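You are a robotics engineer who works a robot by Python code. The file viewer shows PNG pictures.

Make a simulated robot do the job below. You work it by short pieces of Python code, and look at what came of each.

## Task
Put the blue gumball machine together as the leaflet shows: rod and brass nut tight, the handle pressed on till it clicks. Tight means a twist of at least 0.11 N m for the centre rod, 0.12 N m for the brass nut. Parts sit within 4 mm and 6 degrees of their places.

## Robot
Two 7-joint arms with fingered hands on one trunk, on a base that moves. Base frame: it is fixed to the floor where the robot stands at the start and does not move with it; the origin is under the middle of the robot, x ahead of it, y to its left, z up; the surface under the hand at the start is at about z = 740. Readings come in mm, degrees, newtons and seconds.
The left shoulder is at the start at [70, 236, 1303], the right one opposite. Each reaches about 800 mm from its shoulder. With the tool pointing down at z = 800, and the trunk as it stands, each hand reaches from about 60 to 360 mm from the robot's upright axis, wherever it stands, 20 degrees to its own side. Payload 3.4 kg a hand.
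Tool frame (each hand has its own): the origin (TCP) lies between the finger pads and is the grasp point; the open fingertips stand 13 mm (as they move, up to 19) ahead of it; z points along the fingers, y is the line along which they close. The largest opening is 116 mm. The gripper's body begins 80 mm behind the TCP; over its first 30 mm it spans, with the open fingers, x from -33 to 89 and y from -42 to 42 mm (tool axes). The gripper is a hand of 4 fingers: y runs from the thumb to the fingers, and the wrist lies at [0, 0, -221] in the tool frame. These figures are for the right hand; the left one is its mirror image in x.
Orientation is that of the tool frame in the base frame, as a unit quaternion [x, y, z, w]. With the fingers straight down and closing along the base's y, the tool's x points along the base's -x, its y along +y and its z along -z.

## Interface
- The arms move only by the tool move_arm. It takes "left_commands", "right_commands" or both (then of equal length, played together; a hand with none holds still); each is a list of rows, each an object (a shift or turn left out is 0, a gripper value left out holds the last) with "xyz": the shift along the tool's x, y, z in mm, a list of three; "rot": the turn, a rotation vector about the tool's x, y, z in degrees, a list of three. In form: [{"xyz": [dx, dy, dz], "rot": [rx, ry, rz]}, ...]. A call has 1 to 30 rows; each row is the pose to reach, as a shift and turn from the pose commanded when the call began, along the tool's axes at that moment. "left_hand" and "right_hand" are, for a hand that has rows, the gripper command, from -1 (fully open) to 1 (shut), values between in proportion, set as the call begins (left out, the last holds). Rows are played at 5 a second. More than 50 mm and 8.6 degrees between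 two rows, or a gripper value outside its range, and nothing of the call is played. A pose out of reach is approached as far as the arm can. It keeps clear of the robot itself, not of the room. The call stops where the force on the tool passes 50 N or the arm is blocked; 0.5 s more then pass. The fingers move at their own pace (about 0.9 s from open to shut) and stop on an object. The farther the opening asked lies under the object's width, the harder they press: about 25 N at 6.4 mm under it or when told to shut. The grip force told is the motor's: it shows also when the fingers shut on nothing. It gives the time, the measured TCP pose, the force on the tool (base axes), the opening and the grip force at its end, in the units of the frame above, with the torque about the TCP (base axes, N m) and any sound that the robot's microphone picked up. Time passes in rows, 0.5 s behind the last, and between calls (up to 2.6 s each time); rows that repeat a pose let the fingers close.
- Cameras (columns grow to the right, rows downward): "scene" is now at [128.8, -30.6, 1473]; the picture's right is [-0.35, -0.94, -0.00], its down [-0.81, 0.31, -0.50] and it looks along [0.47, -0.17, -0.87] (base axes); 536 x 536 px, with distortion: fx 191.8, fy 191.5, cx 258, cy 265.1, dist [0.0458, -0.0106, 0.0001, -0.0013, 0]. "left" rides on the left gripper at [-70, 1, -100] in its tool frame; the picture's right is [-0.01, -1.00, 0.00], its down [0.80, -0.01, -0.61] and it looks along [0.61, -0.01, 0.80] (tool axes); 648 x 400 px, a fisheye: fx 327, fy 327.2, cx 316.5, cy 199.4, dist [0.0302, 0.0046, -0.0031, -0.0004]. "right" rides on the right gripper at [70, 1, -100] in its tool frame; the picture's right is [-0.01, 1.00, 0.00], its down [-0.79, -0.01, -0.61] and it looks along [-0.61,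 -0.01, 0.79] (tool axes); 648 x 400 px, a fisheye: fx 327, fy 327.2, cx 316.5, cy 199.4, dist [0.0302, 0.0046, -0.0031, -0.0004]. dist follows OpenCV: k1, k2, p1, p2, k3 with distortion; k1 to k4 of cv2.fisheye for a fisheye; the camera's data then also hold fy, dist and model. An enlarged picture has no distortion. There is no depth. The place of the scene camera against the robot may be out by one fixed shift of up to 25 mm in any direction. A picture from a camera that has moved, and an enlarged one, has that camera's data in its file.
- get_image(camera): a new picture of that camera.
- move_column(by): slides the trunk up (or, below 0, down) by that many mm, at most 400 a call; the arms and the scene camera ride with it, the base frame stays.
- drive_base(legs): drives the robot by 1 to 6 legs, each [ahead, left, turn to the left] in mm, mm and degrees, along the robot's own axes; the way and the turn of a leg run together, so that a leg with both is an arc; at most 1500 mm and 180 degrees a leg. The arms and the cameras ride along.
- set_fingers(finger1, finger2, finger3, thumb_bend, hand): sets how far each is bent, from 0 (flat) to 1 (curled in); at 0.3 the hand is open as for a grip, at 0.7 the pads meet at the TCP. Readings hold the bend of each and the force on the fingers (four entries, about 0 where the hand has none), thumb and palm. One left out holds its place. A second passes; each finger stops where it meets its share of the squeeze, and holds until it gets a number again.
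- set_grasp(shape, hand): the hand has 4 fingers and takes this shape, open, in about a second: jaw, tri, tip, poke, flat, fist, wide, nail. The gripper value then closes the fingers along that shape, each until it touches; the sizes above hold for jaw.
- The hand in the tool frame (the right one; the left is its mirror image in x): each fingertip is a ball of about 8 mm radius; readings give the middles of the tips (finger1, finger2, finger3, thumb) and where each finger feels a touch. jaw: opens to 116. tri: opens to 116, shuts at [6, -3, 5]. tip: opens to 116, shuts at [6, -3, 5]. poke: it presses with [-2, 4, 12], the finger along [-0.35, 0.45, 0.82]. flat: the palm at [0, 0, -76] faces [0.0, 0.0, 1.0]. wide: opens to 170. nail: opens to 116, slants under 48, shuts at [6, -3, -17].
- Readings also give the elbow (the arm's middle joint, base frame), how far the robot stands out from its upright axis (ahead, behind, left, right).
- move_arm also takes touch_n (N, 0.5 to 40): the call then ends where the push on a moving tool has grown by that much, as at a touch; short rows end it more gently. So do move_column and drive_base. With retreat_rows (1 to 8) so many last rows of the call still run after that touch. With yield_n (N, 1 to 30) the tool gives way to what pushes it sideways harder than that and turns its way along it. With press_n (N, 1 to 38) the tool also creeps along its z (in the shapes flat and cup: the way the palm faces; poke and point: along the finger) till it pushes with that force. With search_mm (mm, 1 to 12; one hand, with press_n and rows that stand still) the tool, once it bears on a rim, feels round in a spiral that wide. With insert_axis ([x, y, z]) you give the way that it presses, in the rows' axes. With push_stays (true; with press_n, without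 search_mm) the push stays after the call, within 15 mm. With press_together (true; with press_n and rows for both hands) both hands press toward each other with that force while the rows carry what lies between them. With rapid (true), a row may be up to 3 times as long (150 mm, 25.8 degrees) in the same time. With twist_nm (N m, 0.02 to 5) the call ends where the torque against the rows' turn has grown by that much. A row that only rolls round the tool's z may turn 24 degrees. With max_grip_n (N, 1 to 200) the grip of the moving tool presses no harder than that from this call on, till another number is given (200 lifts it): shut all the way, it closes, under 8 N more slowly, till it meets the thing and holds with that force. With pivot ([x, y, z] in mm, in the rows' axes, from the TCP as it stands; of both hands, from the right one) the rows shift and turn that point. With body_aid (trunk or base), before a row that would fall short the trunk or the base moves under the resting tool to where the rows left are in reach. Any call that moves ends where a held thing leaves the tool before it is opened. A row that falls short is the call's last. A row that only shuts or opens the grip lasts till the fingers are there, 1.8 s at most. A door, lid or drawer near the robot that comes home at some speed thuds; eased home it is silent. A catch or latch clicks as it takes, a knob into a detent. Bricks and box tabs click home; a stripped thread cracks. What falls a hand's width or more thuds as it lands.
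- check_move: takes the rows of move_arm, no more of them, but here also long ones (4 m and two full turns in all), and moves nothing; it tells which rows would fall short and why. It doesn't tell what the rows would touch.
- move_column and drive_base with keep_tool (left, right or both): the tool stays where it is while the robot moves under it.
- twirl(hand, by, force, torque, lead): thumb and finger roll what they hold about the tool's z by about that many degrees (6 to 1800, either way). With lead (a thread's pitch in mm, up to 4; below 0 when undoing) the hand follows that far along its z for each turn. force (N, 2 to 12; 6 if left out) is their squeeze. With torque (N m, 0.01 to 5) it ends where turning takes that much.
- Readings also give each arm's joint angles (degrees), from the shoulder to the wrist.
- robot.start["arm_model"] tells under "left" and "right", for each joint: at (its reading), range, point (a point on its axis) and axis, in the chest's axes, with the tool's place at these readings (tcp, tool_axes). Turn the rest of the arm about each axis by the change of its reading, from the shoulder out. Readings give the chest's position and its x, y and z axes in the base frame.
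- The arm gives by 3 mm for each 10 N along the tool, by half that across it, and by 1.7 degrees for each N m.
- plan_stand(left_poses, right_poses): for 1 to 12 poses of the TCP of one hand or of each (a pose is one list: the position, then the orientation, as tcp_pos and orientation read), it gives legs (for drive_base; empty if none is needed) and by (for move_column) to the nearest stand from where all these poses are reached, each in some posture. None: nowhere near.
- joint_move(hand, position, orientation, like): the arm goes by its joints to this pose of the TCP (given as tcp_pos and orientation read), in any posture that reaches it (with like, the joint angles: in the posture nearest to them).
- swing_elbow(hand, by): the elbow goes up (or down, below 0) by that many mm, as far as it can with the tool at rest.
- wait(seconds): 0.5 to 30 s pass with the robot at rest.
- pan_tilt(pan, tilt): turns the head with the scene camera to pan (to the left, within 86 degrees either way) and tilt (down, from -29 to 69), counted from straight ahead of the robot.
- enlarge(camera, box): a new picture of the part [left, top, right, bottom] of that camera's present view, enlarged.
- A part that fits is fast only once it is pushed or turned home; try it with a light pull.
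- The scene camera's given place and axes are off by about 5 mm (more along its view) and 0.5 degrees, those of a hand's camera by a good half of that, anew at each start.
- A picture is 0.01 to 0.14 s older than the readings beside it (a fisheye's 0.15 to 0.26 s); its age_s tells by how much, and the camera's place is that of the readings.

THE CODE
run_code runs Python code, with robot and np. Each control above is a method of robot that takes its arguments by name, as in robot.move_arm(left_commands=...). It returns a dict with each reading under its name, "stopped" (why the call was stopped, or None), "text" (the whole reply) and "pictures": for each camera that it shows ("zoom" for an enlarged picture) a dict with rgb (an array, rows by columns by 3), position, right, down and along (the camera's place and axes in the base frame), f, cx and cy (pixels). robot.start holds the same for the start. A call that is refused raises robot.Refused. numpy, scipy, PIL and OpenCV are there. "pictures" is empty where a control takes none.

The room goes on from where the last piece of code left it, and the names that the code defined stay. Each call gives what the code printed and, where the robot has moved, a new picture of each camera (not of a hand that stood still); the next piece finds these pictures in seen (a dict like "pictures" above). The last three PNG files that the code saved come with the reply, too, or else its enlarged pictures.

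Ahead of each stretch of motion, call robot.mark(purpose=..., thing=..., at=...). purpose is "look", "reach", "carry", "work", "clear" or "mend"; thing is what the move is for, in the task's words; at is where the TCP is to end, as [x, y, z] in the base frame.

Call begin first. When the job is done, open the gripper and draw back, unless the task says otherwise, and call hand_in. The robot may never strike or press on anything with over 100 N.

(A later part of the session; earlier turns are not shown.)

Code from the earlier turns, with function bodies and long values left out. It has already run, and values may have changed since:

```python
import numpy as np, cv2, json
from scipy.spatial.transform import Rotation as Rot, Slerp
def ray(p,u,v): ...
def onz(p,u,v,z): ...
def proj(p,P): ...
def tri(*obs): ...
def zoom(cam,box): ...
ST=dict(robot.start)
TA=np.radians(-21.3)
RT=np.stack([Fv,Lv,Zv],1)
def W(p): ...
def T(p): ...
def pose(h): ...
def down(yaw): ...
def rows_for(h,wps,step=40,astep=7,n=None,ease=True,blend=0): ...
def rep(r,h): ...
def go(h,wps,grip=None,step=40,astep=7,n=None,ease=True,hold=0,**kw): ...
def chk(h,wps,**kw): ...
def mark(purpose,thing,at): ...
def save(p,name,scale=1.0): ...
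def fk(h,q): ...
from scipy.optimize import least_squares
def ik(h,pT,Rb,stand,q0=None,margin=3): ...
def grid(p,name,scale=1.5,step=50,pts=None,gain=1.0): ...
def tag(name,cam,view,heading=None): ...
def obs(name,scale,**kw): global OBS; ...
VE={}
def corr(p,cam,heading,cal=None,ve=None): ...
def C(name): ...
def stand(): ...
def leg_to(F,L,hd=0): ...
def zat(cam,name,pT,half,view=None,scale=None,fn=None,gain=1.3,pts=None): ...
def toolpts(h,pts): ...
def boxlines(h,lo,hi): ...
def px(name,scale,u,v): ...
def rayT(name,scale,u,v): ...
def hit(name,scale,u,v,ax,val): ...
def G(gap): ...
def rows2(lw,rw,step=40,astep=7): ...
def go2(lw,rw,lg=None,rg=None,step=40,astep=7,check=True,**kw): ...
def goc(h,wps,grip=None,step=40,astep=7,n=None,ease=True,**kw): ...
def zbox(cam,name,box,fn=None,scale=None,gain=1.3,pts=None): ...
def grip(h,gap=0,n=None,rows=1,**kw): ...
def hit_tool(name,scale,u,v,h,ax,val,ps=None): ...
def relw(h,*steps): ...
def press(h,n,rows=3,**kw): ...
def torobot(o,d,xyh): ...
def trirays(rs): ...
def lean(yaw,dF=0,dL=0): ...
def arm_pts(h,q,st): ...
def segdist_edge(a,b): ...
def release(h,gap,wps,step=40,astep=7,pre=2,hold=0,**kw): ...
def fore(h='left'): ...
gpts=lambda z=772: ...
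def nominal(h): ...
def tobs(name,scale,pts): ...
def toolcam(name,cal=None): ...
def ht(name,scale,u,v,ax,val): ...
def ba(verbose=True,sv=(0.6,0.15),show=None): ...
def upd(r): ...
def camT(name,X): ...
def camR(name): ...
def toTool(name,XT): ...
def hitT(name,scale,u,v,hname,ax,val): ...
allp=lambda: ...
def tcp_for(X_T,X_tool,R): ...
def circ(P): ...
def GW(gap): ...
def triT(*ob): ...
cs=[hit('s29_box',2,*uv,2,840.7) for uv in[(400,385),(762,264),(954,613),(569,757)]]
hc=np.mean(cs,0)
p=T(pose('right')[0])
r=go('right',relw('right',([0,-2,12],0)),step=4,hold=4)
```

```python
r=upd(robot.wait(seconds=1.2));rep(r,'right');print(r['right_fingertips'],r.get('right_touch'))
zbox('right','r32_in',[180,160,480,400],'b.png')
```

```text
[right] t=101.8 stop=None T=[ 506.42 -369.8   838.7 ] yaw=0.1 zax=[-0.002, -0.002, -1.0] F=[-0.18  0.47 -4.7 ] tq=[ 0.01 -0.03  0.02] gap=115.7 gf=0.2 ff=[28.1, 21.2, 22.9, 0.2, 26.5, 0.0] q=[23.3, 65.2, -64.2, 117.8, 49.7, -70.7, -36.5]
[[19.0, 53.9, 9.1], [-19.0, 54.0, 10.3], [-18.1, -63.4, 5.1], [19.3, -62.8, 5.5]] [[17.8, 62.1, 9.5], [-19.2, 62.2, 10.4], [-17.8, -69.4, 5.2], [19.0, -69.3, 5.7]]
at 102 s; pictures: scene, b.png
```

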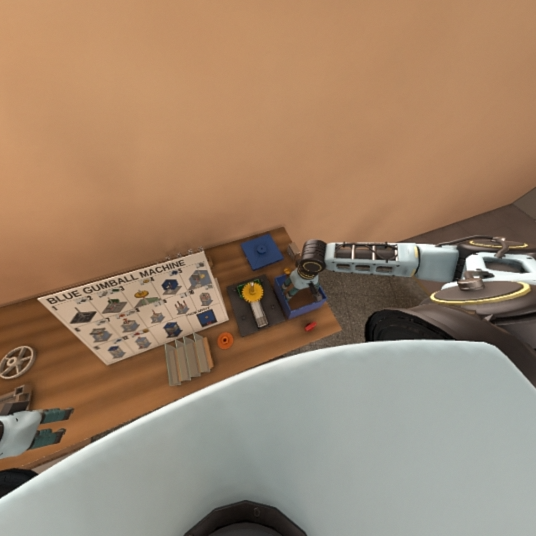

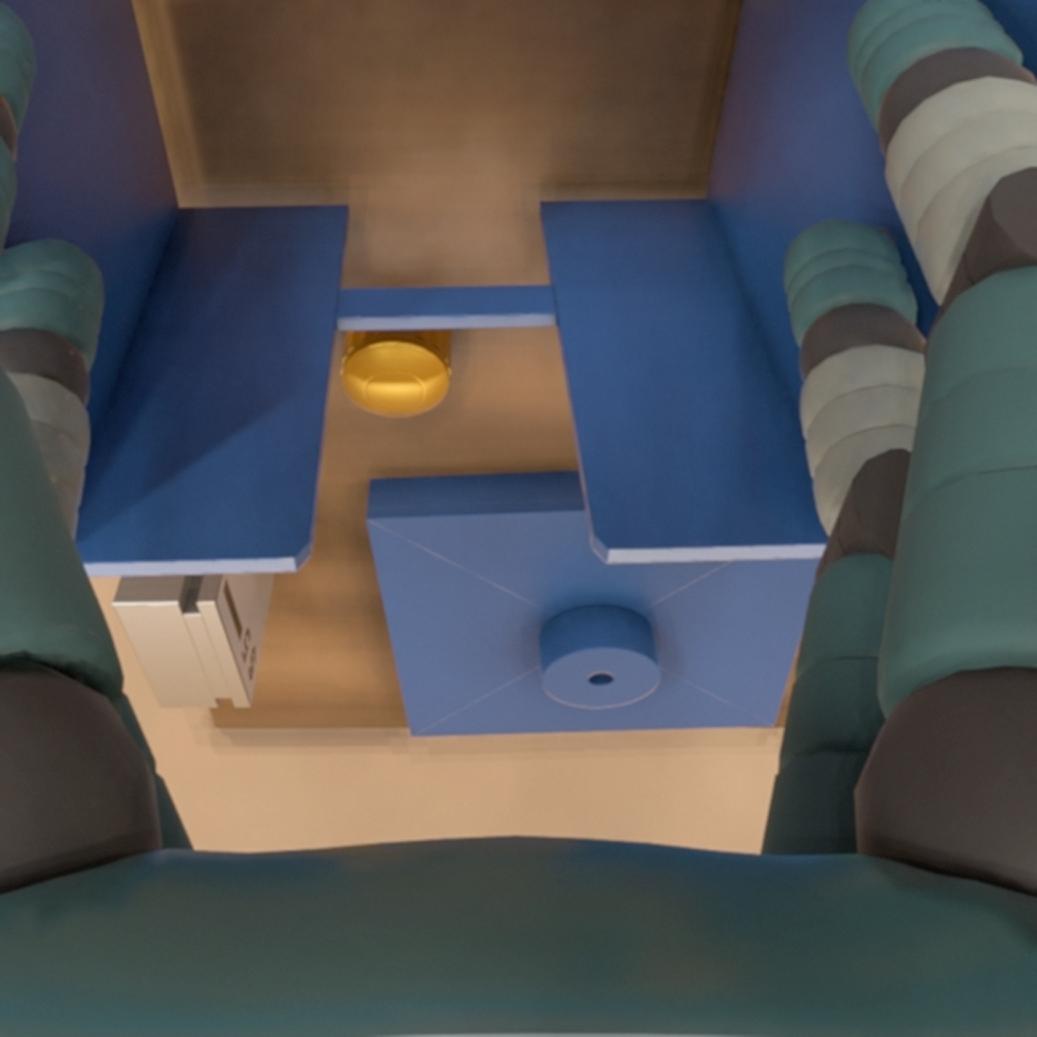

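```python
mark('carry','blue housing',W([558.3,-214,844]))
wp=[(W([508,-383,900]),down(-15)),(W([520,-375,985]),down(-120)),(W([542,-320,1018]),down(-172)),(W([555,-240,1020]),down(-180))]
print(len(rows_for('right',wp,35,7.5)))
r=goc('right',wp,step=35,astep=7.5);print(r['right_fingertips'],r.get('right_touch'))
```

```text
27
right hand would fall short: row 27 (row 27: joint 7 at its end (1 is at the shoulder); short by 2.0 mm and 18.0 degrees; another posture of the arm reaches the last pose; with body_aid the robot looks for a place from which the rows are in reach)
right fingertips at the last pose, as now bent (base frame): [[427.0, -482.0, 1014.0], [392.0, -468.0, 1014.0], [435.0, -359.0, 1018.0], [470.0, -373.0, 1018.0]]
Traceback (most recent call last):
  File "code80", line 5, in <module>
    r=goc('right',wp,step=35,astep=7.5);print(r['right_fingertips'],r.get('right_touch'))
  File "code19", line 17, in goc
    if 'every row is in reach' not in c['text']: print(c['text']);raise RuntimeError('out of reach')
                                                                  ^^^^^^^^^^^^^^^^^^^^^^^^^^^^^^^^^^
RuntimeError: out of reach
at 102 s; pictures: scene
```

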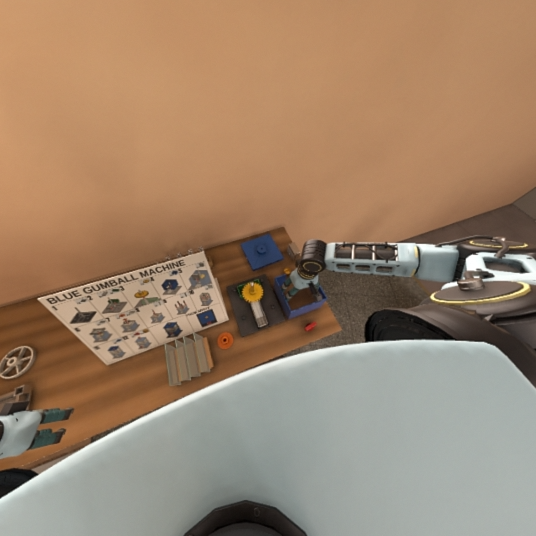

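```python
def chk_long(h,wps):
    p0,R0=pose(h);rows=[]
    rr=rows_for(h,wps,step=1e9,astep=1e9,n=1)
    allr=rows_for(h,wps,60,14,ease=False)
    c=robot.check_move(**{h+'_commands':allr[:30]});print(len(allr),c['text'].split('\n')[0])
for y1,z2 in[(-150,920),(-155,900),(-150,890)]:
    wp=[(W([508,-383,900]),down(-15)),(W([520,-375,985]),down(-110)),(W([542,-320,1018]),down(y1+10)),(W([558,-214,1018]),down(y1)),(W([558,-214,z2]),down(-180)),(W([558,-214,842]),down(-180))]
    chk_long('right',wp)
for z in(1018,950,900,845):
    q,e=ik('right',[558,-214,z],down(0),stand());print(z,q.round(),round(e,1))
```

```text
16 right hand would fall short: row 15, 16 (row 15: joint 3, 7 at its end (1 is at the shoulder); short by 2.0 mm and 9.0 degrees; another posture of the arm reaches the last pose; with body_aid the robot looks for a place from which the rows are in reach)
16 right hand would fall short: row 15, 16 (row 15: joint 3, 7 at its end (1 is at the shoulder); short by 2.0 mm and 9.0 degrees; another posture of the arm reaches the last pose; with body_aid the robot looks for a place from which the rows are in reach)
15 right hand would fall short: row 15 (row 15: joint 3, 7 at its end (1 is at the shoulder); short by 2.0 mm and 7.0 degrees; another posture of the arm reaches the last pose; with body_aid the robot looks for a place from which the rows are in reach)
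1018 [  50.   36.  -61.  119.   63. -107.  -19.] 0.0
950 [ 43.  36. -65. 114.  54. -99. -23.] 0.0
900 [ 39.  35. -67. 109.  49. -93. -26.] 0.0
845 [ 35.  33. -69. 101.  44. -86. -28.] 0.0
at 102 s; pictures: scene
```

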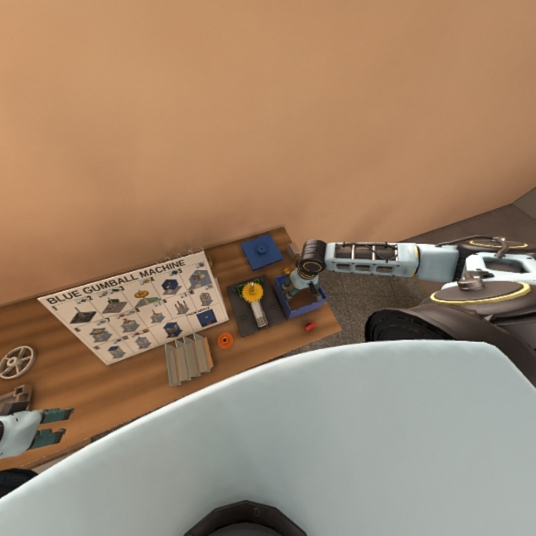

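```python
def chk_long(h,wps,step=45,astep=12):
    allr=rows_for(h,wps,step,astep,ease=False)
    c=robot.check_move(**{h+'_commands':allr[:30]});print(len(allr),c['text'].split('\n')[0][:200])
for name,wp in dict(
 plus=[(W([508,-383,900]),down(15)),(W([520,-375,985]),down(110)),(W([542,-320,1018]),down(160)),(W([558,-214,1018]),down(180)),(W([558,-214,842]),down(180))],
 out=[(W([530,-383,905]),down(-15)),(W([590,-375,960]),down(-110)),(W([600,-330,1016]),down(-160)),(W([558,-214,1016]),down(-180)),(W([558,-214,842]),down(-180))],
 early=[(W([512,-383,905]),down(-20)),(W([550,-375,915]),down(-120)),(W([570,-350,930]),down(-180)),(W([570,-310,1016]),down(-180)),(W([558,-214,1016]),down(-180)),(W([558,-214,842]),down(-180))],
 late=[(W([520,-375,910]),down(0)),(W([560,-320,1016]),down(-20)),(W([558,-214,1016]),down(-60)),(W([558,-214,950]),down(-120)),(W([558,-214,900]),down(-180)),(W([558,-214,842]),down(-180))],
 late2=[(W([520,-375,910]),down(0)),(W([560,-320,1016]),down(20)),(W([558,-214,1016]),down(60)),(W([558,-214,950]),down(120)),(W([558,-214,900]),down(180)),(W([558,-214,842]),down(180))],
 ).items():
    print(name,end=' ');chk_long('right',wp)
```

```text
plus 20 right hand would fall short: row 13, 14, 15, 16, 17, 18, 19, 20 (row 13: joint 3, 7 at its end (1 is at the shoulder); short by 4.0 mm and 3.0 degrees; another posture of the arm reaches the last pose
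out 21 right hand would fall short: row 17, 18, 19, 20, 21 (row 17: joint 7 at its end (1 is at the shoulder); short by 2.0 mm and 16.0 degrees; another posture of the arm reaches the last pose; with body_ai
early 24 right hand would fall short: row 16, 17, 18, 19, 20, 21, 22, 23, 24 (row 16: joint 3, 7 at its end (1 is at the shoulder); short by 2.0 mm and 33.0 degrees; another posture of the arm reaches the last
late 20 right hand would fall short: row 19, 20 (row 19: joint 3, 7 at its end (1 is at the shoulder); short by 1.0 mm and 9.0 degrees; another posture of the arm reaches the last pose; with body_aid the robo
late2 20 right hand would fall short: row 18, 19, 20 (row 18: joint 7 at its end (1 is at the shoulder); short by 3.0 mm and 3.0 degrees; another posture of the arm reaches the last pose; with body_aid the rob
at 102 s; pictures: scene
```

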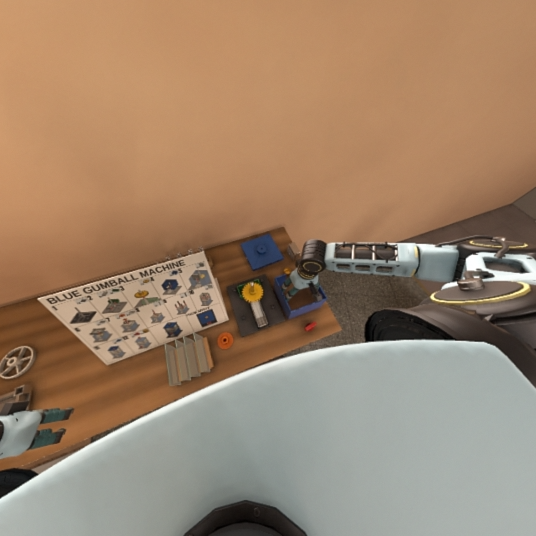

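```python
def ik3(h,pT,Rb,st,q3,q0=None):
    Rc=Rot.from_euler('z',np.degrees(TA)+st[3],degrees=True)
    pc=Rc.inv().apply(W(pT)-W(st[:3]));Rt=Rc.inv()*Rb
    q0=np.array(ST[h+'_joint angles'] if q0 is None else q0,float)
    def f(q):
        p,R,_=fk(h,q);return np.r_[p-pc,np.degrees((Rt.inv()*Rot.from_matrix(R)).as_rotvec())*3,(q[2]-q3)*3]
    s=least_squares(f,q0);return s.x,np.linalg.norm(s.fun)
for zc in(1303,1400):
  for z in(1016,843):
    st=stand();st[2]=zc;q0=None
    for q3 in(-30,-50,-70,-90,-110,-130,-147):
        q,e=ik3('right',[558,-214,z],down(0),st,q3,q0);q0=q;print(zc,z,q.round(),round(e,1),arm_pts('right',q,st)[1].round())
```

```text
1303 1016 [  21.    9.  -30.  119.   23. -131.  -48.] 0.0 [ 368. -371. 1058.]
1303 1016 [  39.   30.  -50.  119.   54. -115.  -25.] 0.0 [ 420. -461. 1124.]
1303 1016 [  58.   39.  -70.  119.   68. -100.  -16.] 0.0 [ 449. -495. 1193.]
1303 1016 [ 78.  42. -90. 119.  78. -87. -12.] 0.0 [ 467. -504. 1257.]
1303 1016 [  97.   39. -110.  119.   88.  -74.  -10.] 0.0 [ 477. -495. 1324.]
1303 1016 [ 116.   30. -130.  119.  100.  -57.  -12.] 0.0 [ 478. -460. 1398.]
1303 1016 [ 132.   13. -147.  119.  121.  -38.  -21.] 0.0 [ 463. -389. 1468.]
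1303 843 [   5.    8.  -30.  101.   10. -101.  -58.] 0.0 [ 297. -369. 1034.]
1303 843 [ 19.  25. -50. 101.  31. -94. -40.] 0.0 [ 351. -438. 1067.]
1303 843 [ 35.  33. -70. 101.  44. -85. -28.] 0.0 [ 398. -469. 1111.]
1303 843 [ 52.  35. -90. 101.  55. -75. -20.] 0.0 [ 438. -478. 1157.]
1303 843 [  69.   33. -110.  101.   65.  -64.  -13.] 0.0 [ 473. -469. 1208.]
1303 843 [  85.   25. -130.  101.   75.  -50.   -7.] 0.0 [ 504. -437. 1265.]
1303 843 [  98.   11. -147.  101.   88.  -34.   -3.] 0.0 [ 520. -381. 1316.]
1400 1016 [   9.    9.  -30.  111.   14. -115.  -55.] 0.0 [ 318. -372. 1136.]
1400 1016 [  26.   28.  -50.  111.   39. -105.  -34.] 0.0 [ 376. -452. 1182.]
1400 1016 [ 44.  37. -70. 111.  53. -93. -23.] 0.0 [ 419. -485. 1238.]
1400 1016 [ 62.  39. -90. 111.  63. -82. -16.] 0.0 [ 452. -494. 1294.]
1400 1016 [  80.   37. -110.  111.   73.  -69.  -11.] 0.0 [ 479. -485. 1353.]
1400 1016 [  98.   28. -130.  111.   84.  -54.   -7.] 0.0 [ 500. -451. 1420.]
1400 1016 [ 112.   13. -147.  111.   99.  -35.   -7.] 0.0 [ 507. -388. 1483.]
1400 843 [  5.   5. -30.  81.   7. -83. -61.] 0.0 [ 296. -355. 1130.]
1400 843 [ 15.  18. -50.  81.  24. -79. -47.] 0.0 [ 338. -407. 1148.]
1400 843 [ 29.  25. -70.  81.  37. -72. -35.] 0.0 [ 381. -435. 1178.]
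1400 843 [ 43.  27. -90.  81.  49. -64. -26.] 0.0 [ 422. -443. 1212.]
1400 843 [  57.   25. -110.   81.   60.  -55.  -18.] 0.0 [ 460. -435. 1250.]
1400 843 [  70.   18. -130.   81.   71.  -43.  -11.] 0.0 [ 492. -407. 1291.]
1400 843 [  79.    7. -147.   81.   84.  -31.   -7.] 0.0 [ 512. -364. 1326.]
at 102 s; pictures: none, as the robot has not moved
```

```python
mark('carry','blue housing',W([558.3,-214,844]))
r=upd(robot.move_column(by=100));rep(r,'right');print(r['right_fingertips'],r.get('right_touch'),stand())
wp=[(W([520,-378,975]),down(-70)),(W([545,-325,1018]),down(-150)),(W([558,-214,1018]),down(-180)),(W([558,-214,842]),down(-180))]
chk_long('right',wp)
```

```text
[right] t=104.0 stop=None T=[ 507.68 -370.82  938.8 ] yaw=0.1 zax=[-0.002, -0.002, -1.0] F=[-0.21 -0.83 -5.1 ] tq=[-0.   -0.02  0.01] gap=114.9 gf=0.0 ff=[27.9, 22.0, 24.5, 0.0, 25.4, 0.1] q=[23.8, 65.5, -64.7, 117.9, 49.9, -70.6, -36.4]
[[18.7, 55.9, 9.0], [-19.1, 55.5, 8.5], [-19.2, -61.7, 7.8], [19.3, -60.9, 5.8]] [[18.8, 62.5, 7.2], [-19.0, 63.2, 9.1], [-19.0, -68.2, 7.3], [18.3, -68.8, 5.9]] [ 180.19 -110.06 1400.5     0.1 ]
19 right hand would fall short: row 16, 17, 18, 19 (row 16: joint 3, 7 at its end (1 is at the shoulder); short by 1.0 mm and 8.0 degrees; another posture of the arm reaches the last pose; with body_aid
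at 104 s; pictures: scene, right, left
```

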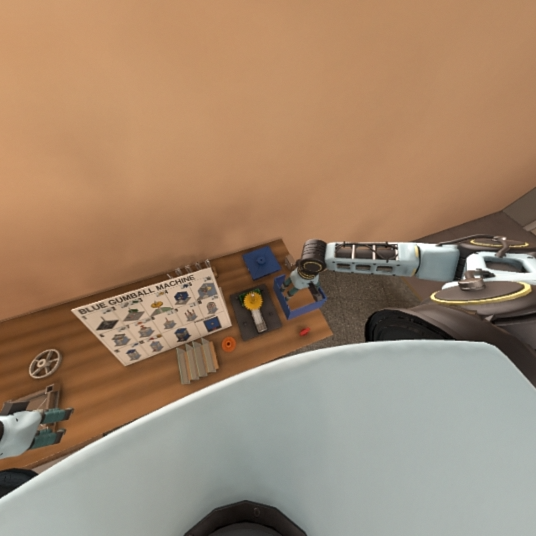

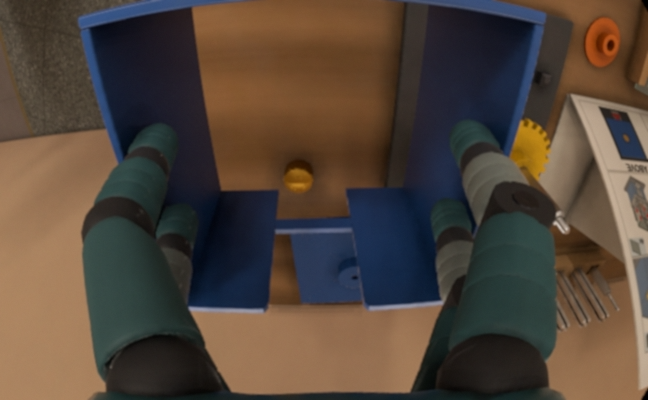

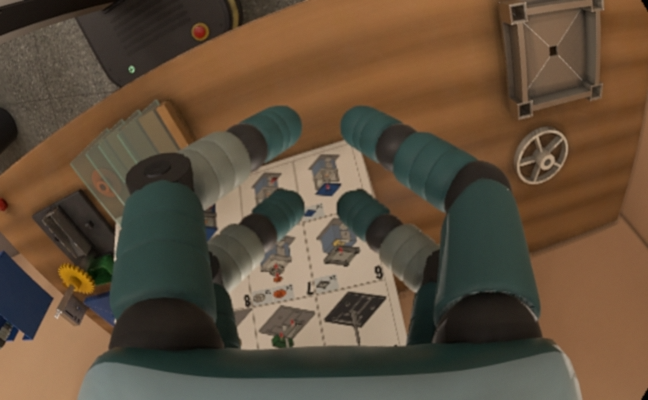

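```python
_rows_for=rows_for
def rows_for(h,wps,step=40,astep=7,n=None,ease=True,blend=0):
    rows=_rows_for(h,wps,step,astep,n,ease);prev=np.zeros(3)
    for r_ in rows:
        v=np.array(r_['rot']);a=np.linalg.norm(v)
        if a>1e-6:
            c=[v/a*(a+360*k) for k in(-2,-1,0,1)];v=min(c,key=lambda x:np.linalg.norm(x-prev))
        r_['rot']=[float(x) for x in v];prev=v
    return rows
chk_long('right',wp)
wp=[(W([520,-378,975]),down(-70)),(W([545,-325,1018]),down(-150)),(W([558,-213,1018]),down(-180))]
r=goc('right',wp,step=35,astep=7.5,hold=2);print(r['right_fingertips'],r.get('right_touch'))
zbox('right','r33_all',[60,0,590,400],'a.png',gain=1.4,pts=allp())
zat('scene','s33_box',[557,-210,900],50,fn='b.png',pts=allp());
```

```text
19 every row is in reach
[right] t=110.2 stop=None T=[ 558.95 -211.62 1020.7 ] yaw=-179.9 zax=[0.001, 0.004, -1.0] F=[-0.11  0.28 -4.6 ] tq=[-0.02  0.02  0.03] gap=115.3 gf=0.0 ff=[27.1, 21.2, 22.0, 0.1, 26.4, 0.0] q=[23.1, 27.0, -47.7, 113.5, 36.6, -106.4, 145.0]
    right joints allow a turn about the tool's z of: [40.0, -340.0]
[[18.9, 58.3, 7.9], [-19.3, 57.6, 7.9], [-18.8, -59.1, 6.7], [18.5, -58.7, 7.0]] [[18.8, 66.1, 8.8], [-18.2, 66.9, 8.4], [-18.5, -66.2, 7.0], [18.7, -66.0, 6.2]]
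at 110 s; pictures: scene, right, a.png, b.png
```

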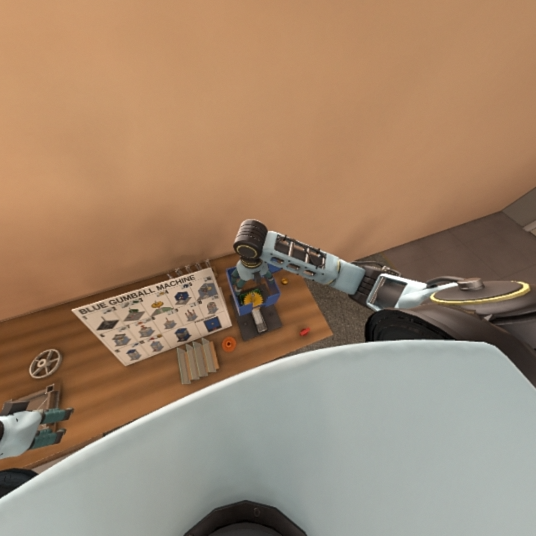

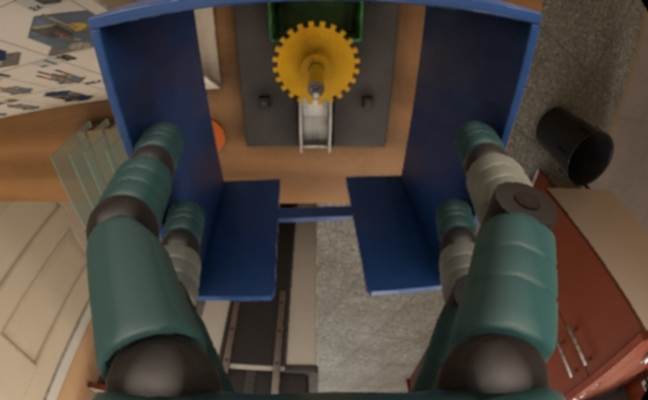

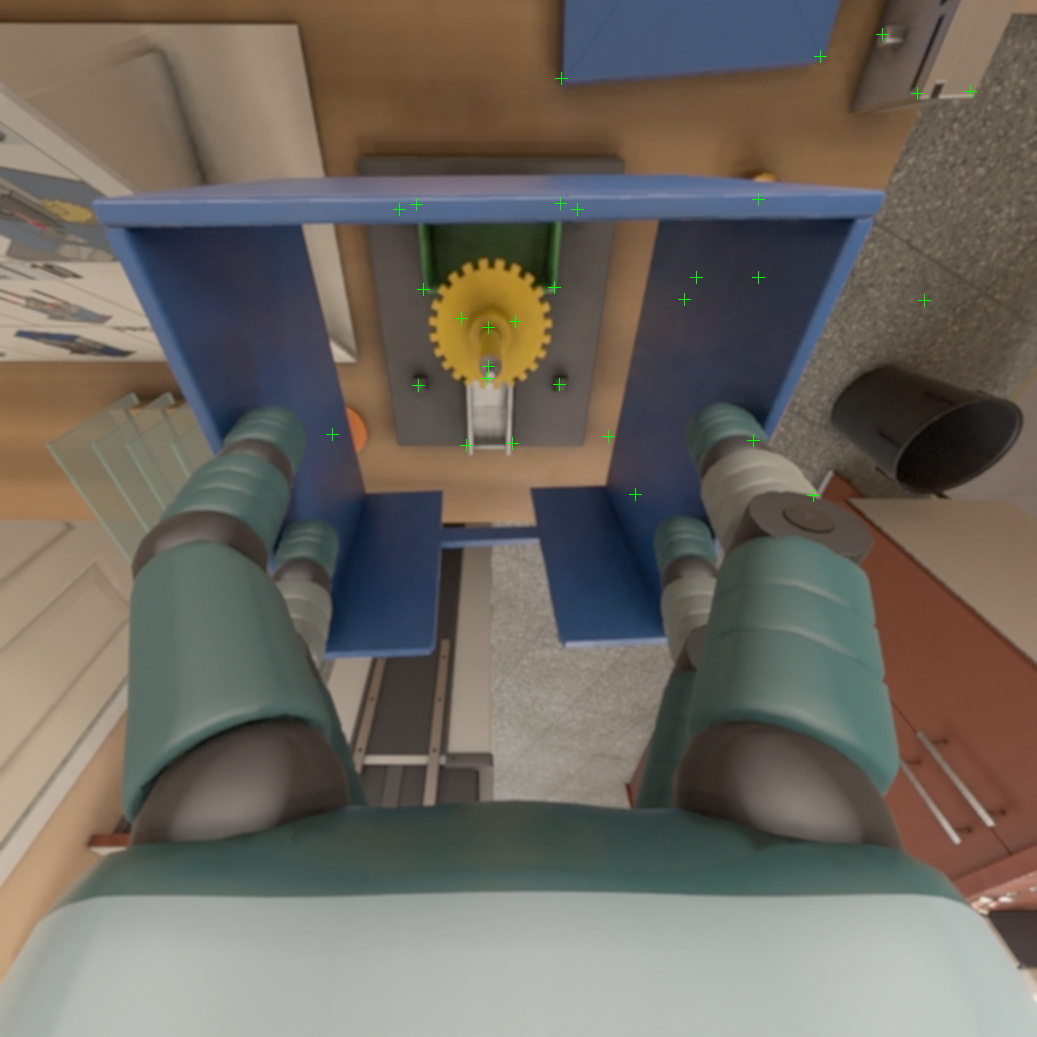

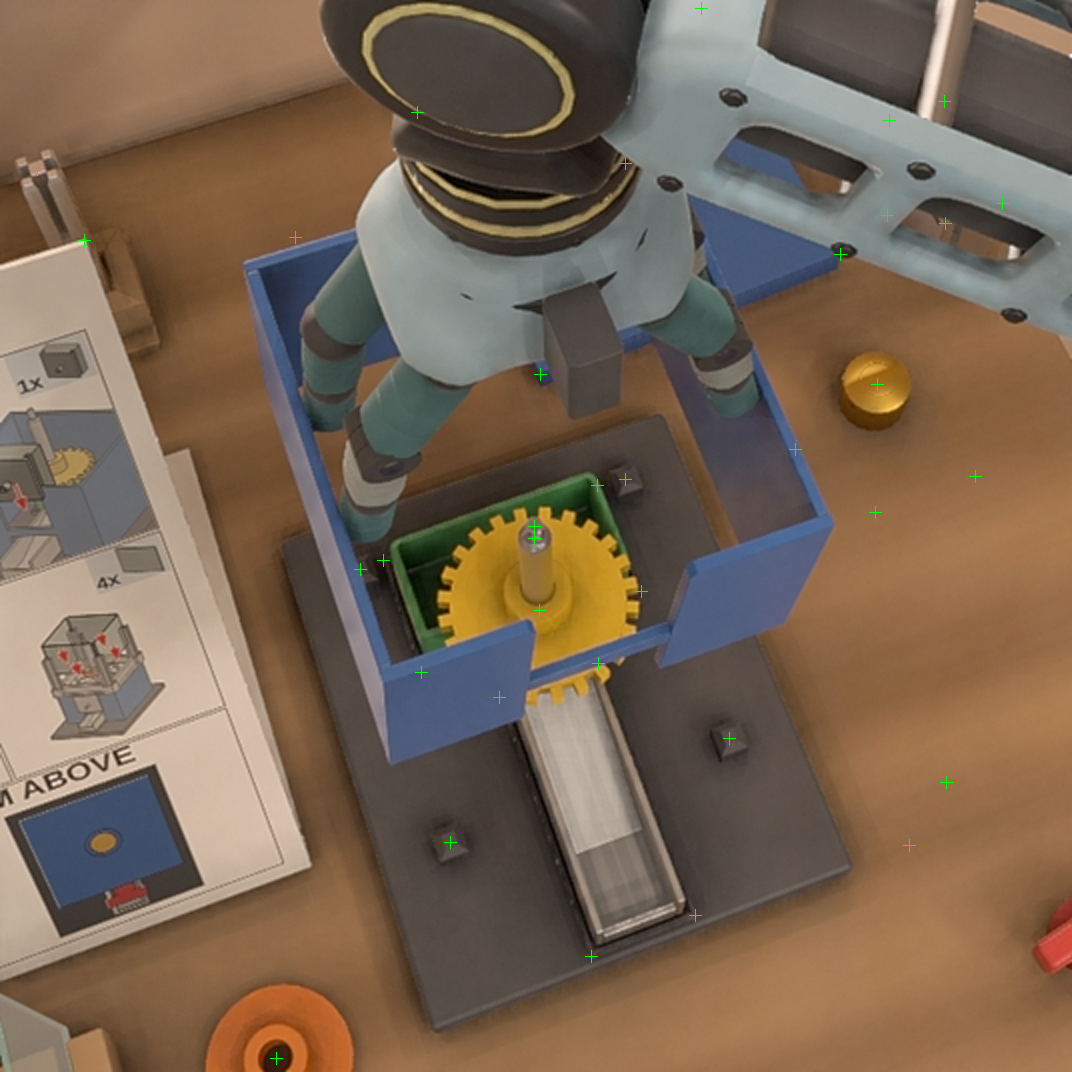

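```python
def fitpose(ob,x0,fix_tilt=False,verbose=True):
    """ob: (pic,scale,(u,v),model point); pose in the table frame: position, rotation vector in degrees"""
    cams={o[0]:C(o[0]) for o in ob}
    def f(x):
        R=Rot.from_rotvec(np.radians(x[3:]));res=[]
        for n,s,uv,X in ob: res.append(proj(cams[n],W(x[:3]+R.apply(X)))[0]-px('',s,*uv))
        return np.r_[np.ravel(res),x[3:5]*(100 if fix_tilt else 0.01)]
    s=least_squares(f,np.r_[x0,0,0,0][:6],loss='soft_l1',f_scale=1.5)
    if verbose: print('pose',s.x.round(2),'res',np.round(np.linalg.norm(s.fun[:-2].reshape(-1,2),axis=1),1))
    return s.x
hF,hL=69.2,69.7
ob=[('r33_all',1.6,(94,200),(hF,hL,100)),('r33_all',1.6,(884,190),(hF,-hL,100)),('r33_all',1.6,(442,491),(-hF+3.6,24,0)),('r33_all',1.6,(531,488),(-hF+3.6,-24,0)),('r33_all',1.6,(365,494),(-hF+3.6,hL-3.6,0)),('r33_all',1.6,(608,487),(-hF+3.6,-hL+3.6,0)),('r33_all',1.6,(430,655),(-hF,26,100)),('r33_all',1.6,(566,645),(-hF,-26,100)),
('s33_box',2,(244,263),(hF,hL,100)),('s33_box',2,(384,681),(-hF,hL,100)),('s33_box',2,(833,521),(-hF,-hL,100)),('s33_box',2,(392,762),(-hF,hL,0)),('s33_box',2,(786,624),(-hF,-hL,0))]
obs('r33_all',1.6,p_nl=(421,384),p_nr=(561,383),tip=(490,376),lid_nl=(563,83),lid_nr=(821,63))
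obs('s33_box',2,p_nl=(450,842),p_nr=(729,738),p_fr=(625,479),tip=(534,525),orange_top=(276,1058),nut_top=(876,384))
ba(sv=(1.1,0.15),verbose=False)
x=fitpose(ob,[558,-210,925]);print(camT('r33_all',[0,0,0]))
R=Rot.from_rotvec(np.radians(x[3:]))
for t in toolpts('right',ST['right_fingertips']): print(R.inv().apply(t-x[:3]))
```

```text
pose [ 562.2  -208.    921.22    2.89   -1.87    0.54] res [0.4 1.  1.  0.6 1.2 2.2 1.1 1.2 1.5 2.7 2.2 1.1 1.2]
[ 558.45 -212.84 1021.76]
[ 18.22 -57.34  93.81]
[-19.95 -56.31  94.97]
[-18.6   60.31  90.75]
[18.67 59.58 89.31]
at 110 s; pictures: none, as the robot has not moved
```

```python
def objmove(h,x,xt,name=None):
    """hand pose that takes the held thing from pose x to pose xt (table frame)"""
    p,R=pose(h);pt=T(p) if name is None else camT(name,[0,0,0])
    dR=Rot.from_rotvec(np.radians(xt[3:]))*Rot.from_rotvec(np.radians(x[3:])).inv()
    pn=np.array(xt[:3])+dR.apply(pt-x[:3]);RTr=Rot.from_matrix(RT)
    return p+W(pn-pt),RTr*dR*RTr.inv()*R
PC=np.array([558.3,-210.15])
w1=objmove('right',x,[*PC,860,0,0,0],'r33_all');w2=objmove('right',x,[*PC,772,0,0,0],'r33_all')
r=goc('right',[w1,w2],step=28,hold=1);print(r['right_fingertips'])
zbox('right','r34_all',[60,0,590,400],'a.png',gain=1.6)
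zbox('right','r34_in',[190,90,450,350],'c.png',gain=1.8,pts=allp())
zat('scene','s34_box',[540,-210,810],40,fn='b.png',pts=allp());
```

```text
[right] t=112.8 stop=None T=[ 557.   -209.91  870.9 ] yaw=179.3 zax=[-0.036, -0.049, -0.998] F=[-0.51  0.77 -5.3 ] tq=[-0.05  0.02 -0.03] gap=114.4 gf=0.0 ff=[19.8, 30.2, 20.6, 0.0, 29.5, 0.0] q=[20.1, 20.8, -56.5, 86.5, 28.0, -85.2, 140.7]
    right joints allow a turn about the tool's z of: [60.0, -340.0]
[[19.3, 55.4, 9.1], [-18.5, 55.4, 9.4], [-18.7, -62.0, 6.0], [19.3, -61.7, 5.2]]
at 113 s; pictures: scene, right, a.png, c.png, b.png
```

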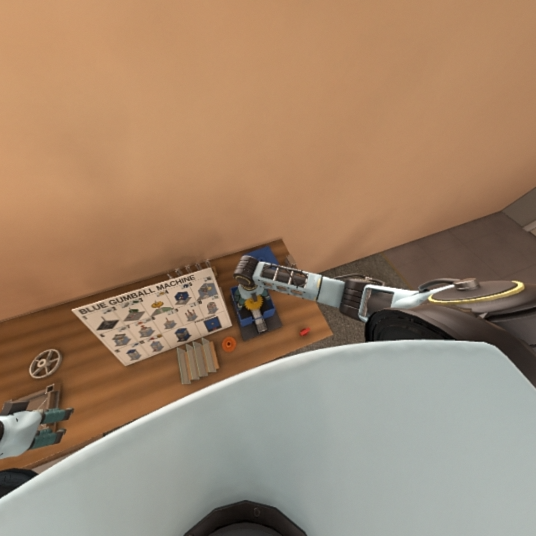

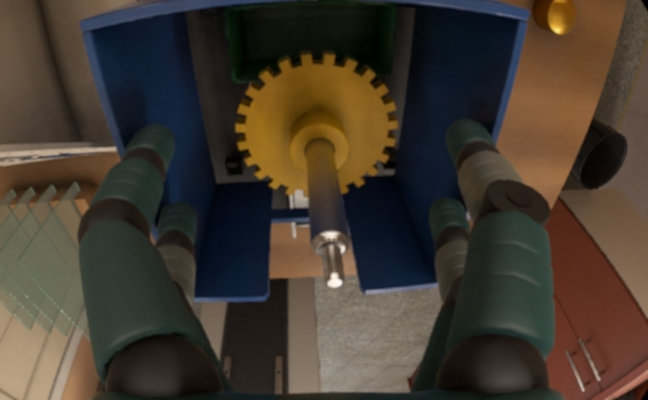

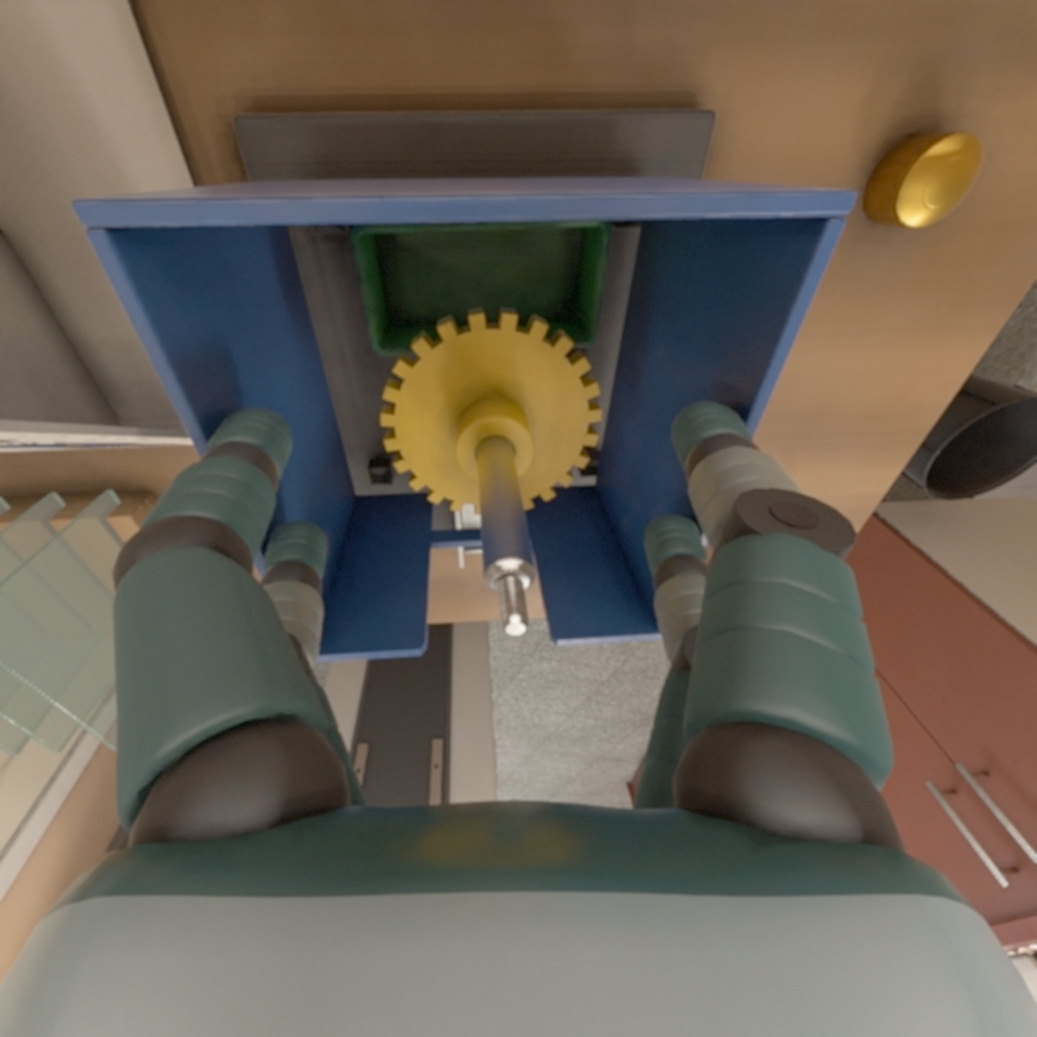

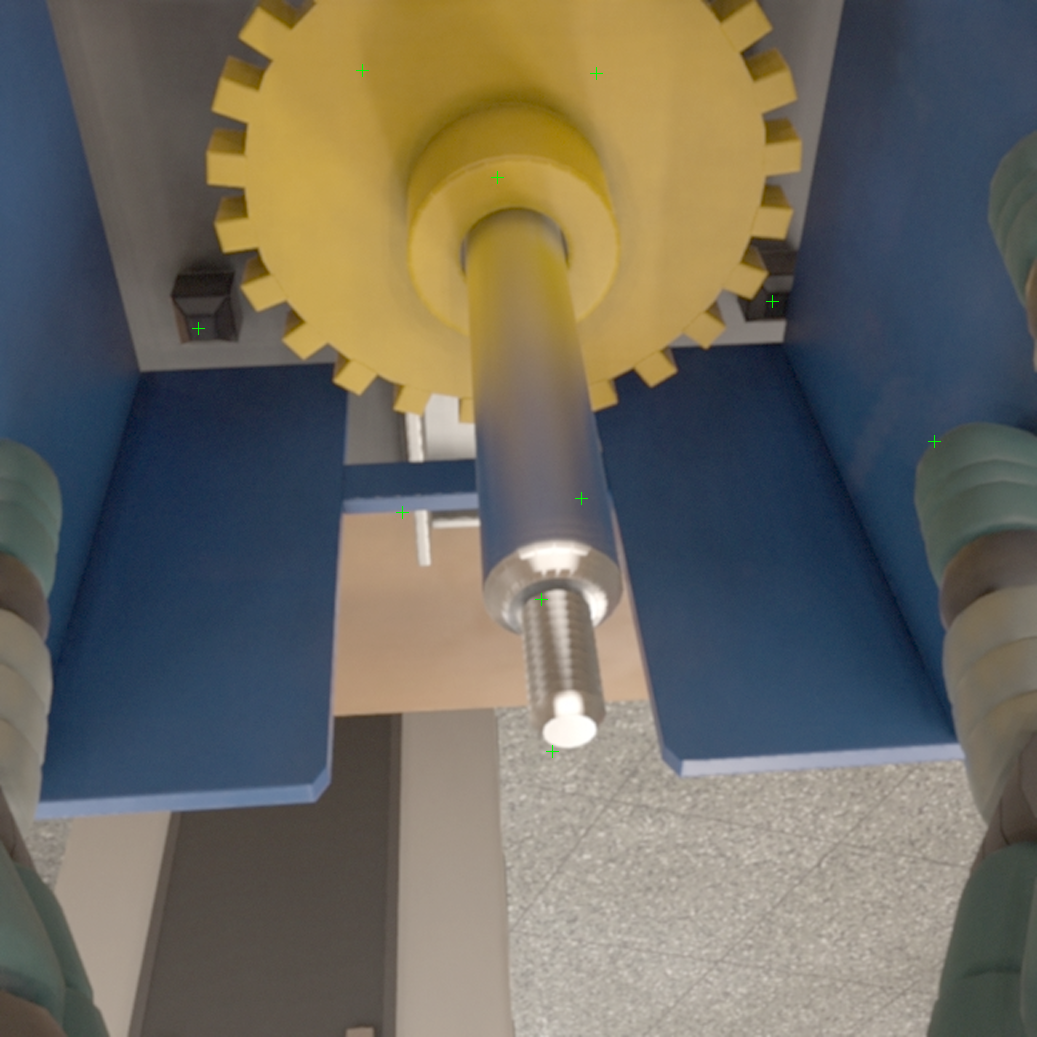

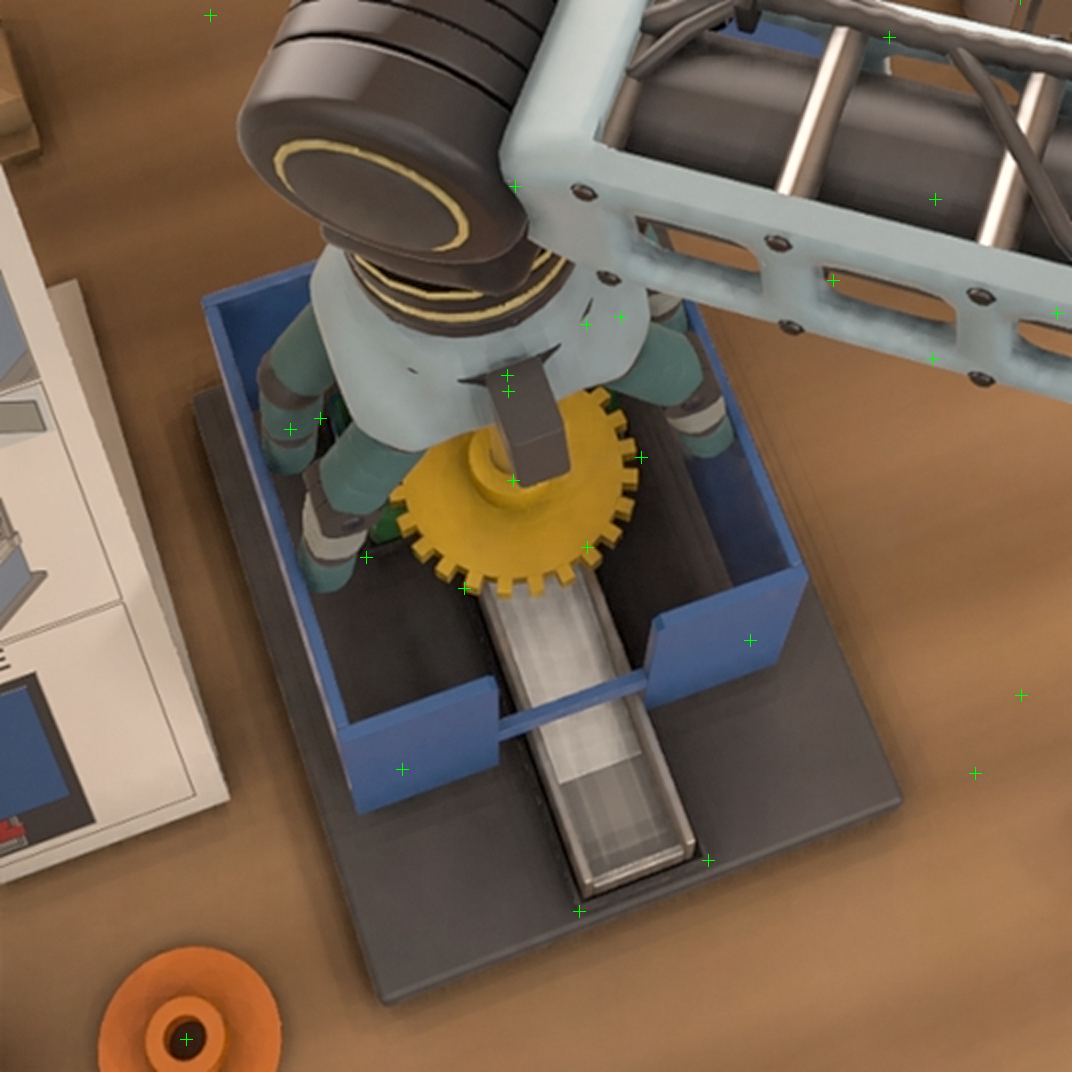

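```python
obs('r34_in',1.6,p_nl=(203,326),p_nr=(777,302),tip=(569,731),ring2=(553,590))
obs('s34_box',2,orange_top=(186,1039))
ba(sv=(1.1,0.15),verbose=False);print(VE['r34'])
ob=[('r34_all',1.6,(74,200),(hF,hL,100)),('r34_all',1.6,(857,190),(hF,-hL,100)),('r34_in',1.6,(140,373),(-hF+3.6,hL-3.6,0)),('r34_in',1.6,(783,343),(-hF+3.6,-hL+3.6,0)),('r34_in',1.6,(315,801),(-hF,26.5,100)),('r34_in',1.6,(682,777),(-hF,-26.5,100)),
('s34_box',2,(202,298),(hF,hL,100)),('s34_box',2,(339,738),(-hF,hL,100)),('s34_box',2,(809,573),(-hF,-hL,100)),('s34_box',2,(358,813),(-hF,hL,0)),('s34_box',2,(776,663),(-hF,-hL,0)),('s34_box',2,(499,763),(-hF,24,0)),('s34_box',2,(647,711),(-hF,-24,0))]
x=fitpose(ob,[558,-210,772]);print(camT('r34_all',[0,0,0]))
R=Rot.from_rotvec(np.radians(x[3:]))
for t in ST['right_fingertips']: print(R.inv().apply(camT('r34_all',t)-x[:3]))
```

```text
[ 0.2   1.01  0.65  0.06  0.02 -0.02]
pose [ 556.8  -204.84  769.77    1.1     0.17   -0.4 ] res [2.4 1.2 0.9 0.9 3.1 1.9 0.4 1.  1.  2.9 2.2 2.3 2.3]
[ 556.44 -209.78  870.67]
[ 18.25 -58.98  95.12]
[-19.54 -58.83  95.87]
[-19.32  58.53  91.3 ]
[18.69 58.11 91.07]
at 113 s; pictures: none, as the robot has not moved
```

```python
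w1=objmove('right',x,[*PC,768,0,0,0],'r34_all');w2=objmove('right',x,[*PC,749.5,0,0,0],'r34_all')
r=go('right',[w1,w2],step=4.8,ease=False,touch_n=9);print(r['right_fingertips'])
zbox('right','r35_in',[190,90,450,350],'c.png',gain=1.9,pts=allp())
zat('scene','s35_box',[540,-210,810],40,fn='b.png',gain=1.5);
```

```text
[right] t=114.8 stop=stopped in row 5 (right hand): the force on the tool changed by as much as was asked; the commanded pose now lies on the row's line, as far along as the tool got T=[ 558.38 -213.45  855.3 ] yaw=179.7 zax=[-0.031, -0.077, -0.997] F=[-1.74 -3.25  1.4 ] tq=[-0.24  0.02 -0.07] gap=112.3 gf=0.1 ff=[25.6, 20.0, 24.4, 0.1, 24.9, 0.0] q=[20.4, 19.2, -57.3, 82.4, 26.4, -83.7, 140.0]
    right joints allow a turn about the tool's z of: [60.0, -340.0] | stopped in row 5 (right hand): the force on the tool changed by as much as was asked; the commanded pose now lies on the row's line, as far along as the tool got
[[18.4, 53.5, 10.1], [-18.7, 54.5, 7.4], [-18.8, -63.4, 6.0], [18.5, -62.7, 5.5]]
at 115 s; pictures: scene, right, c.png, b.png
```

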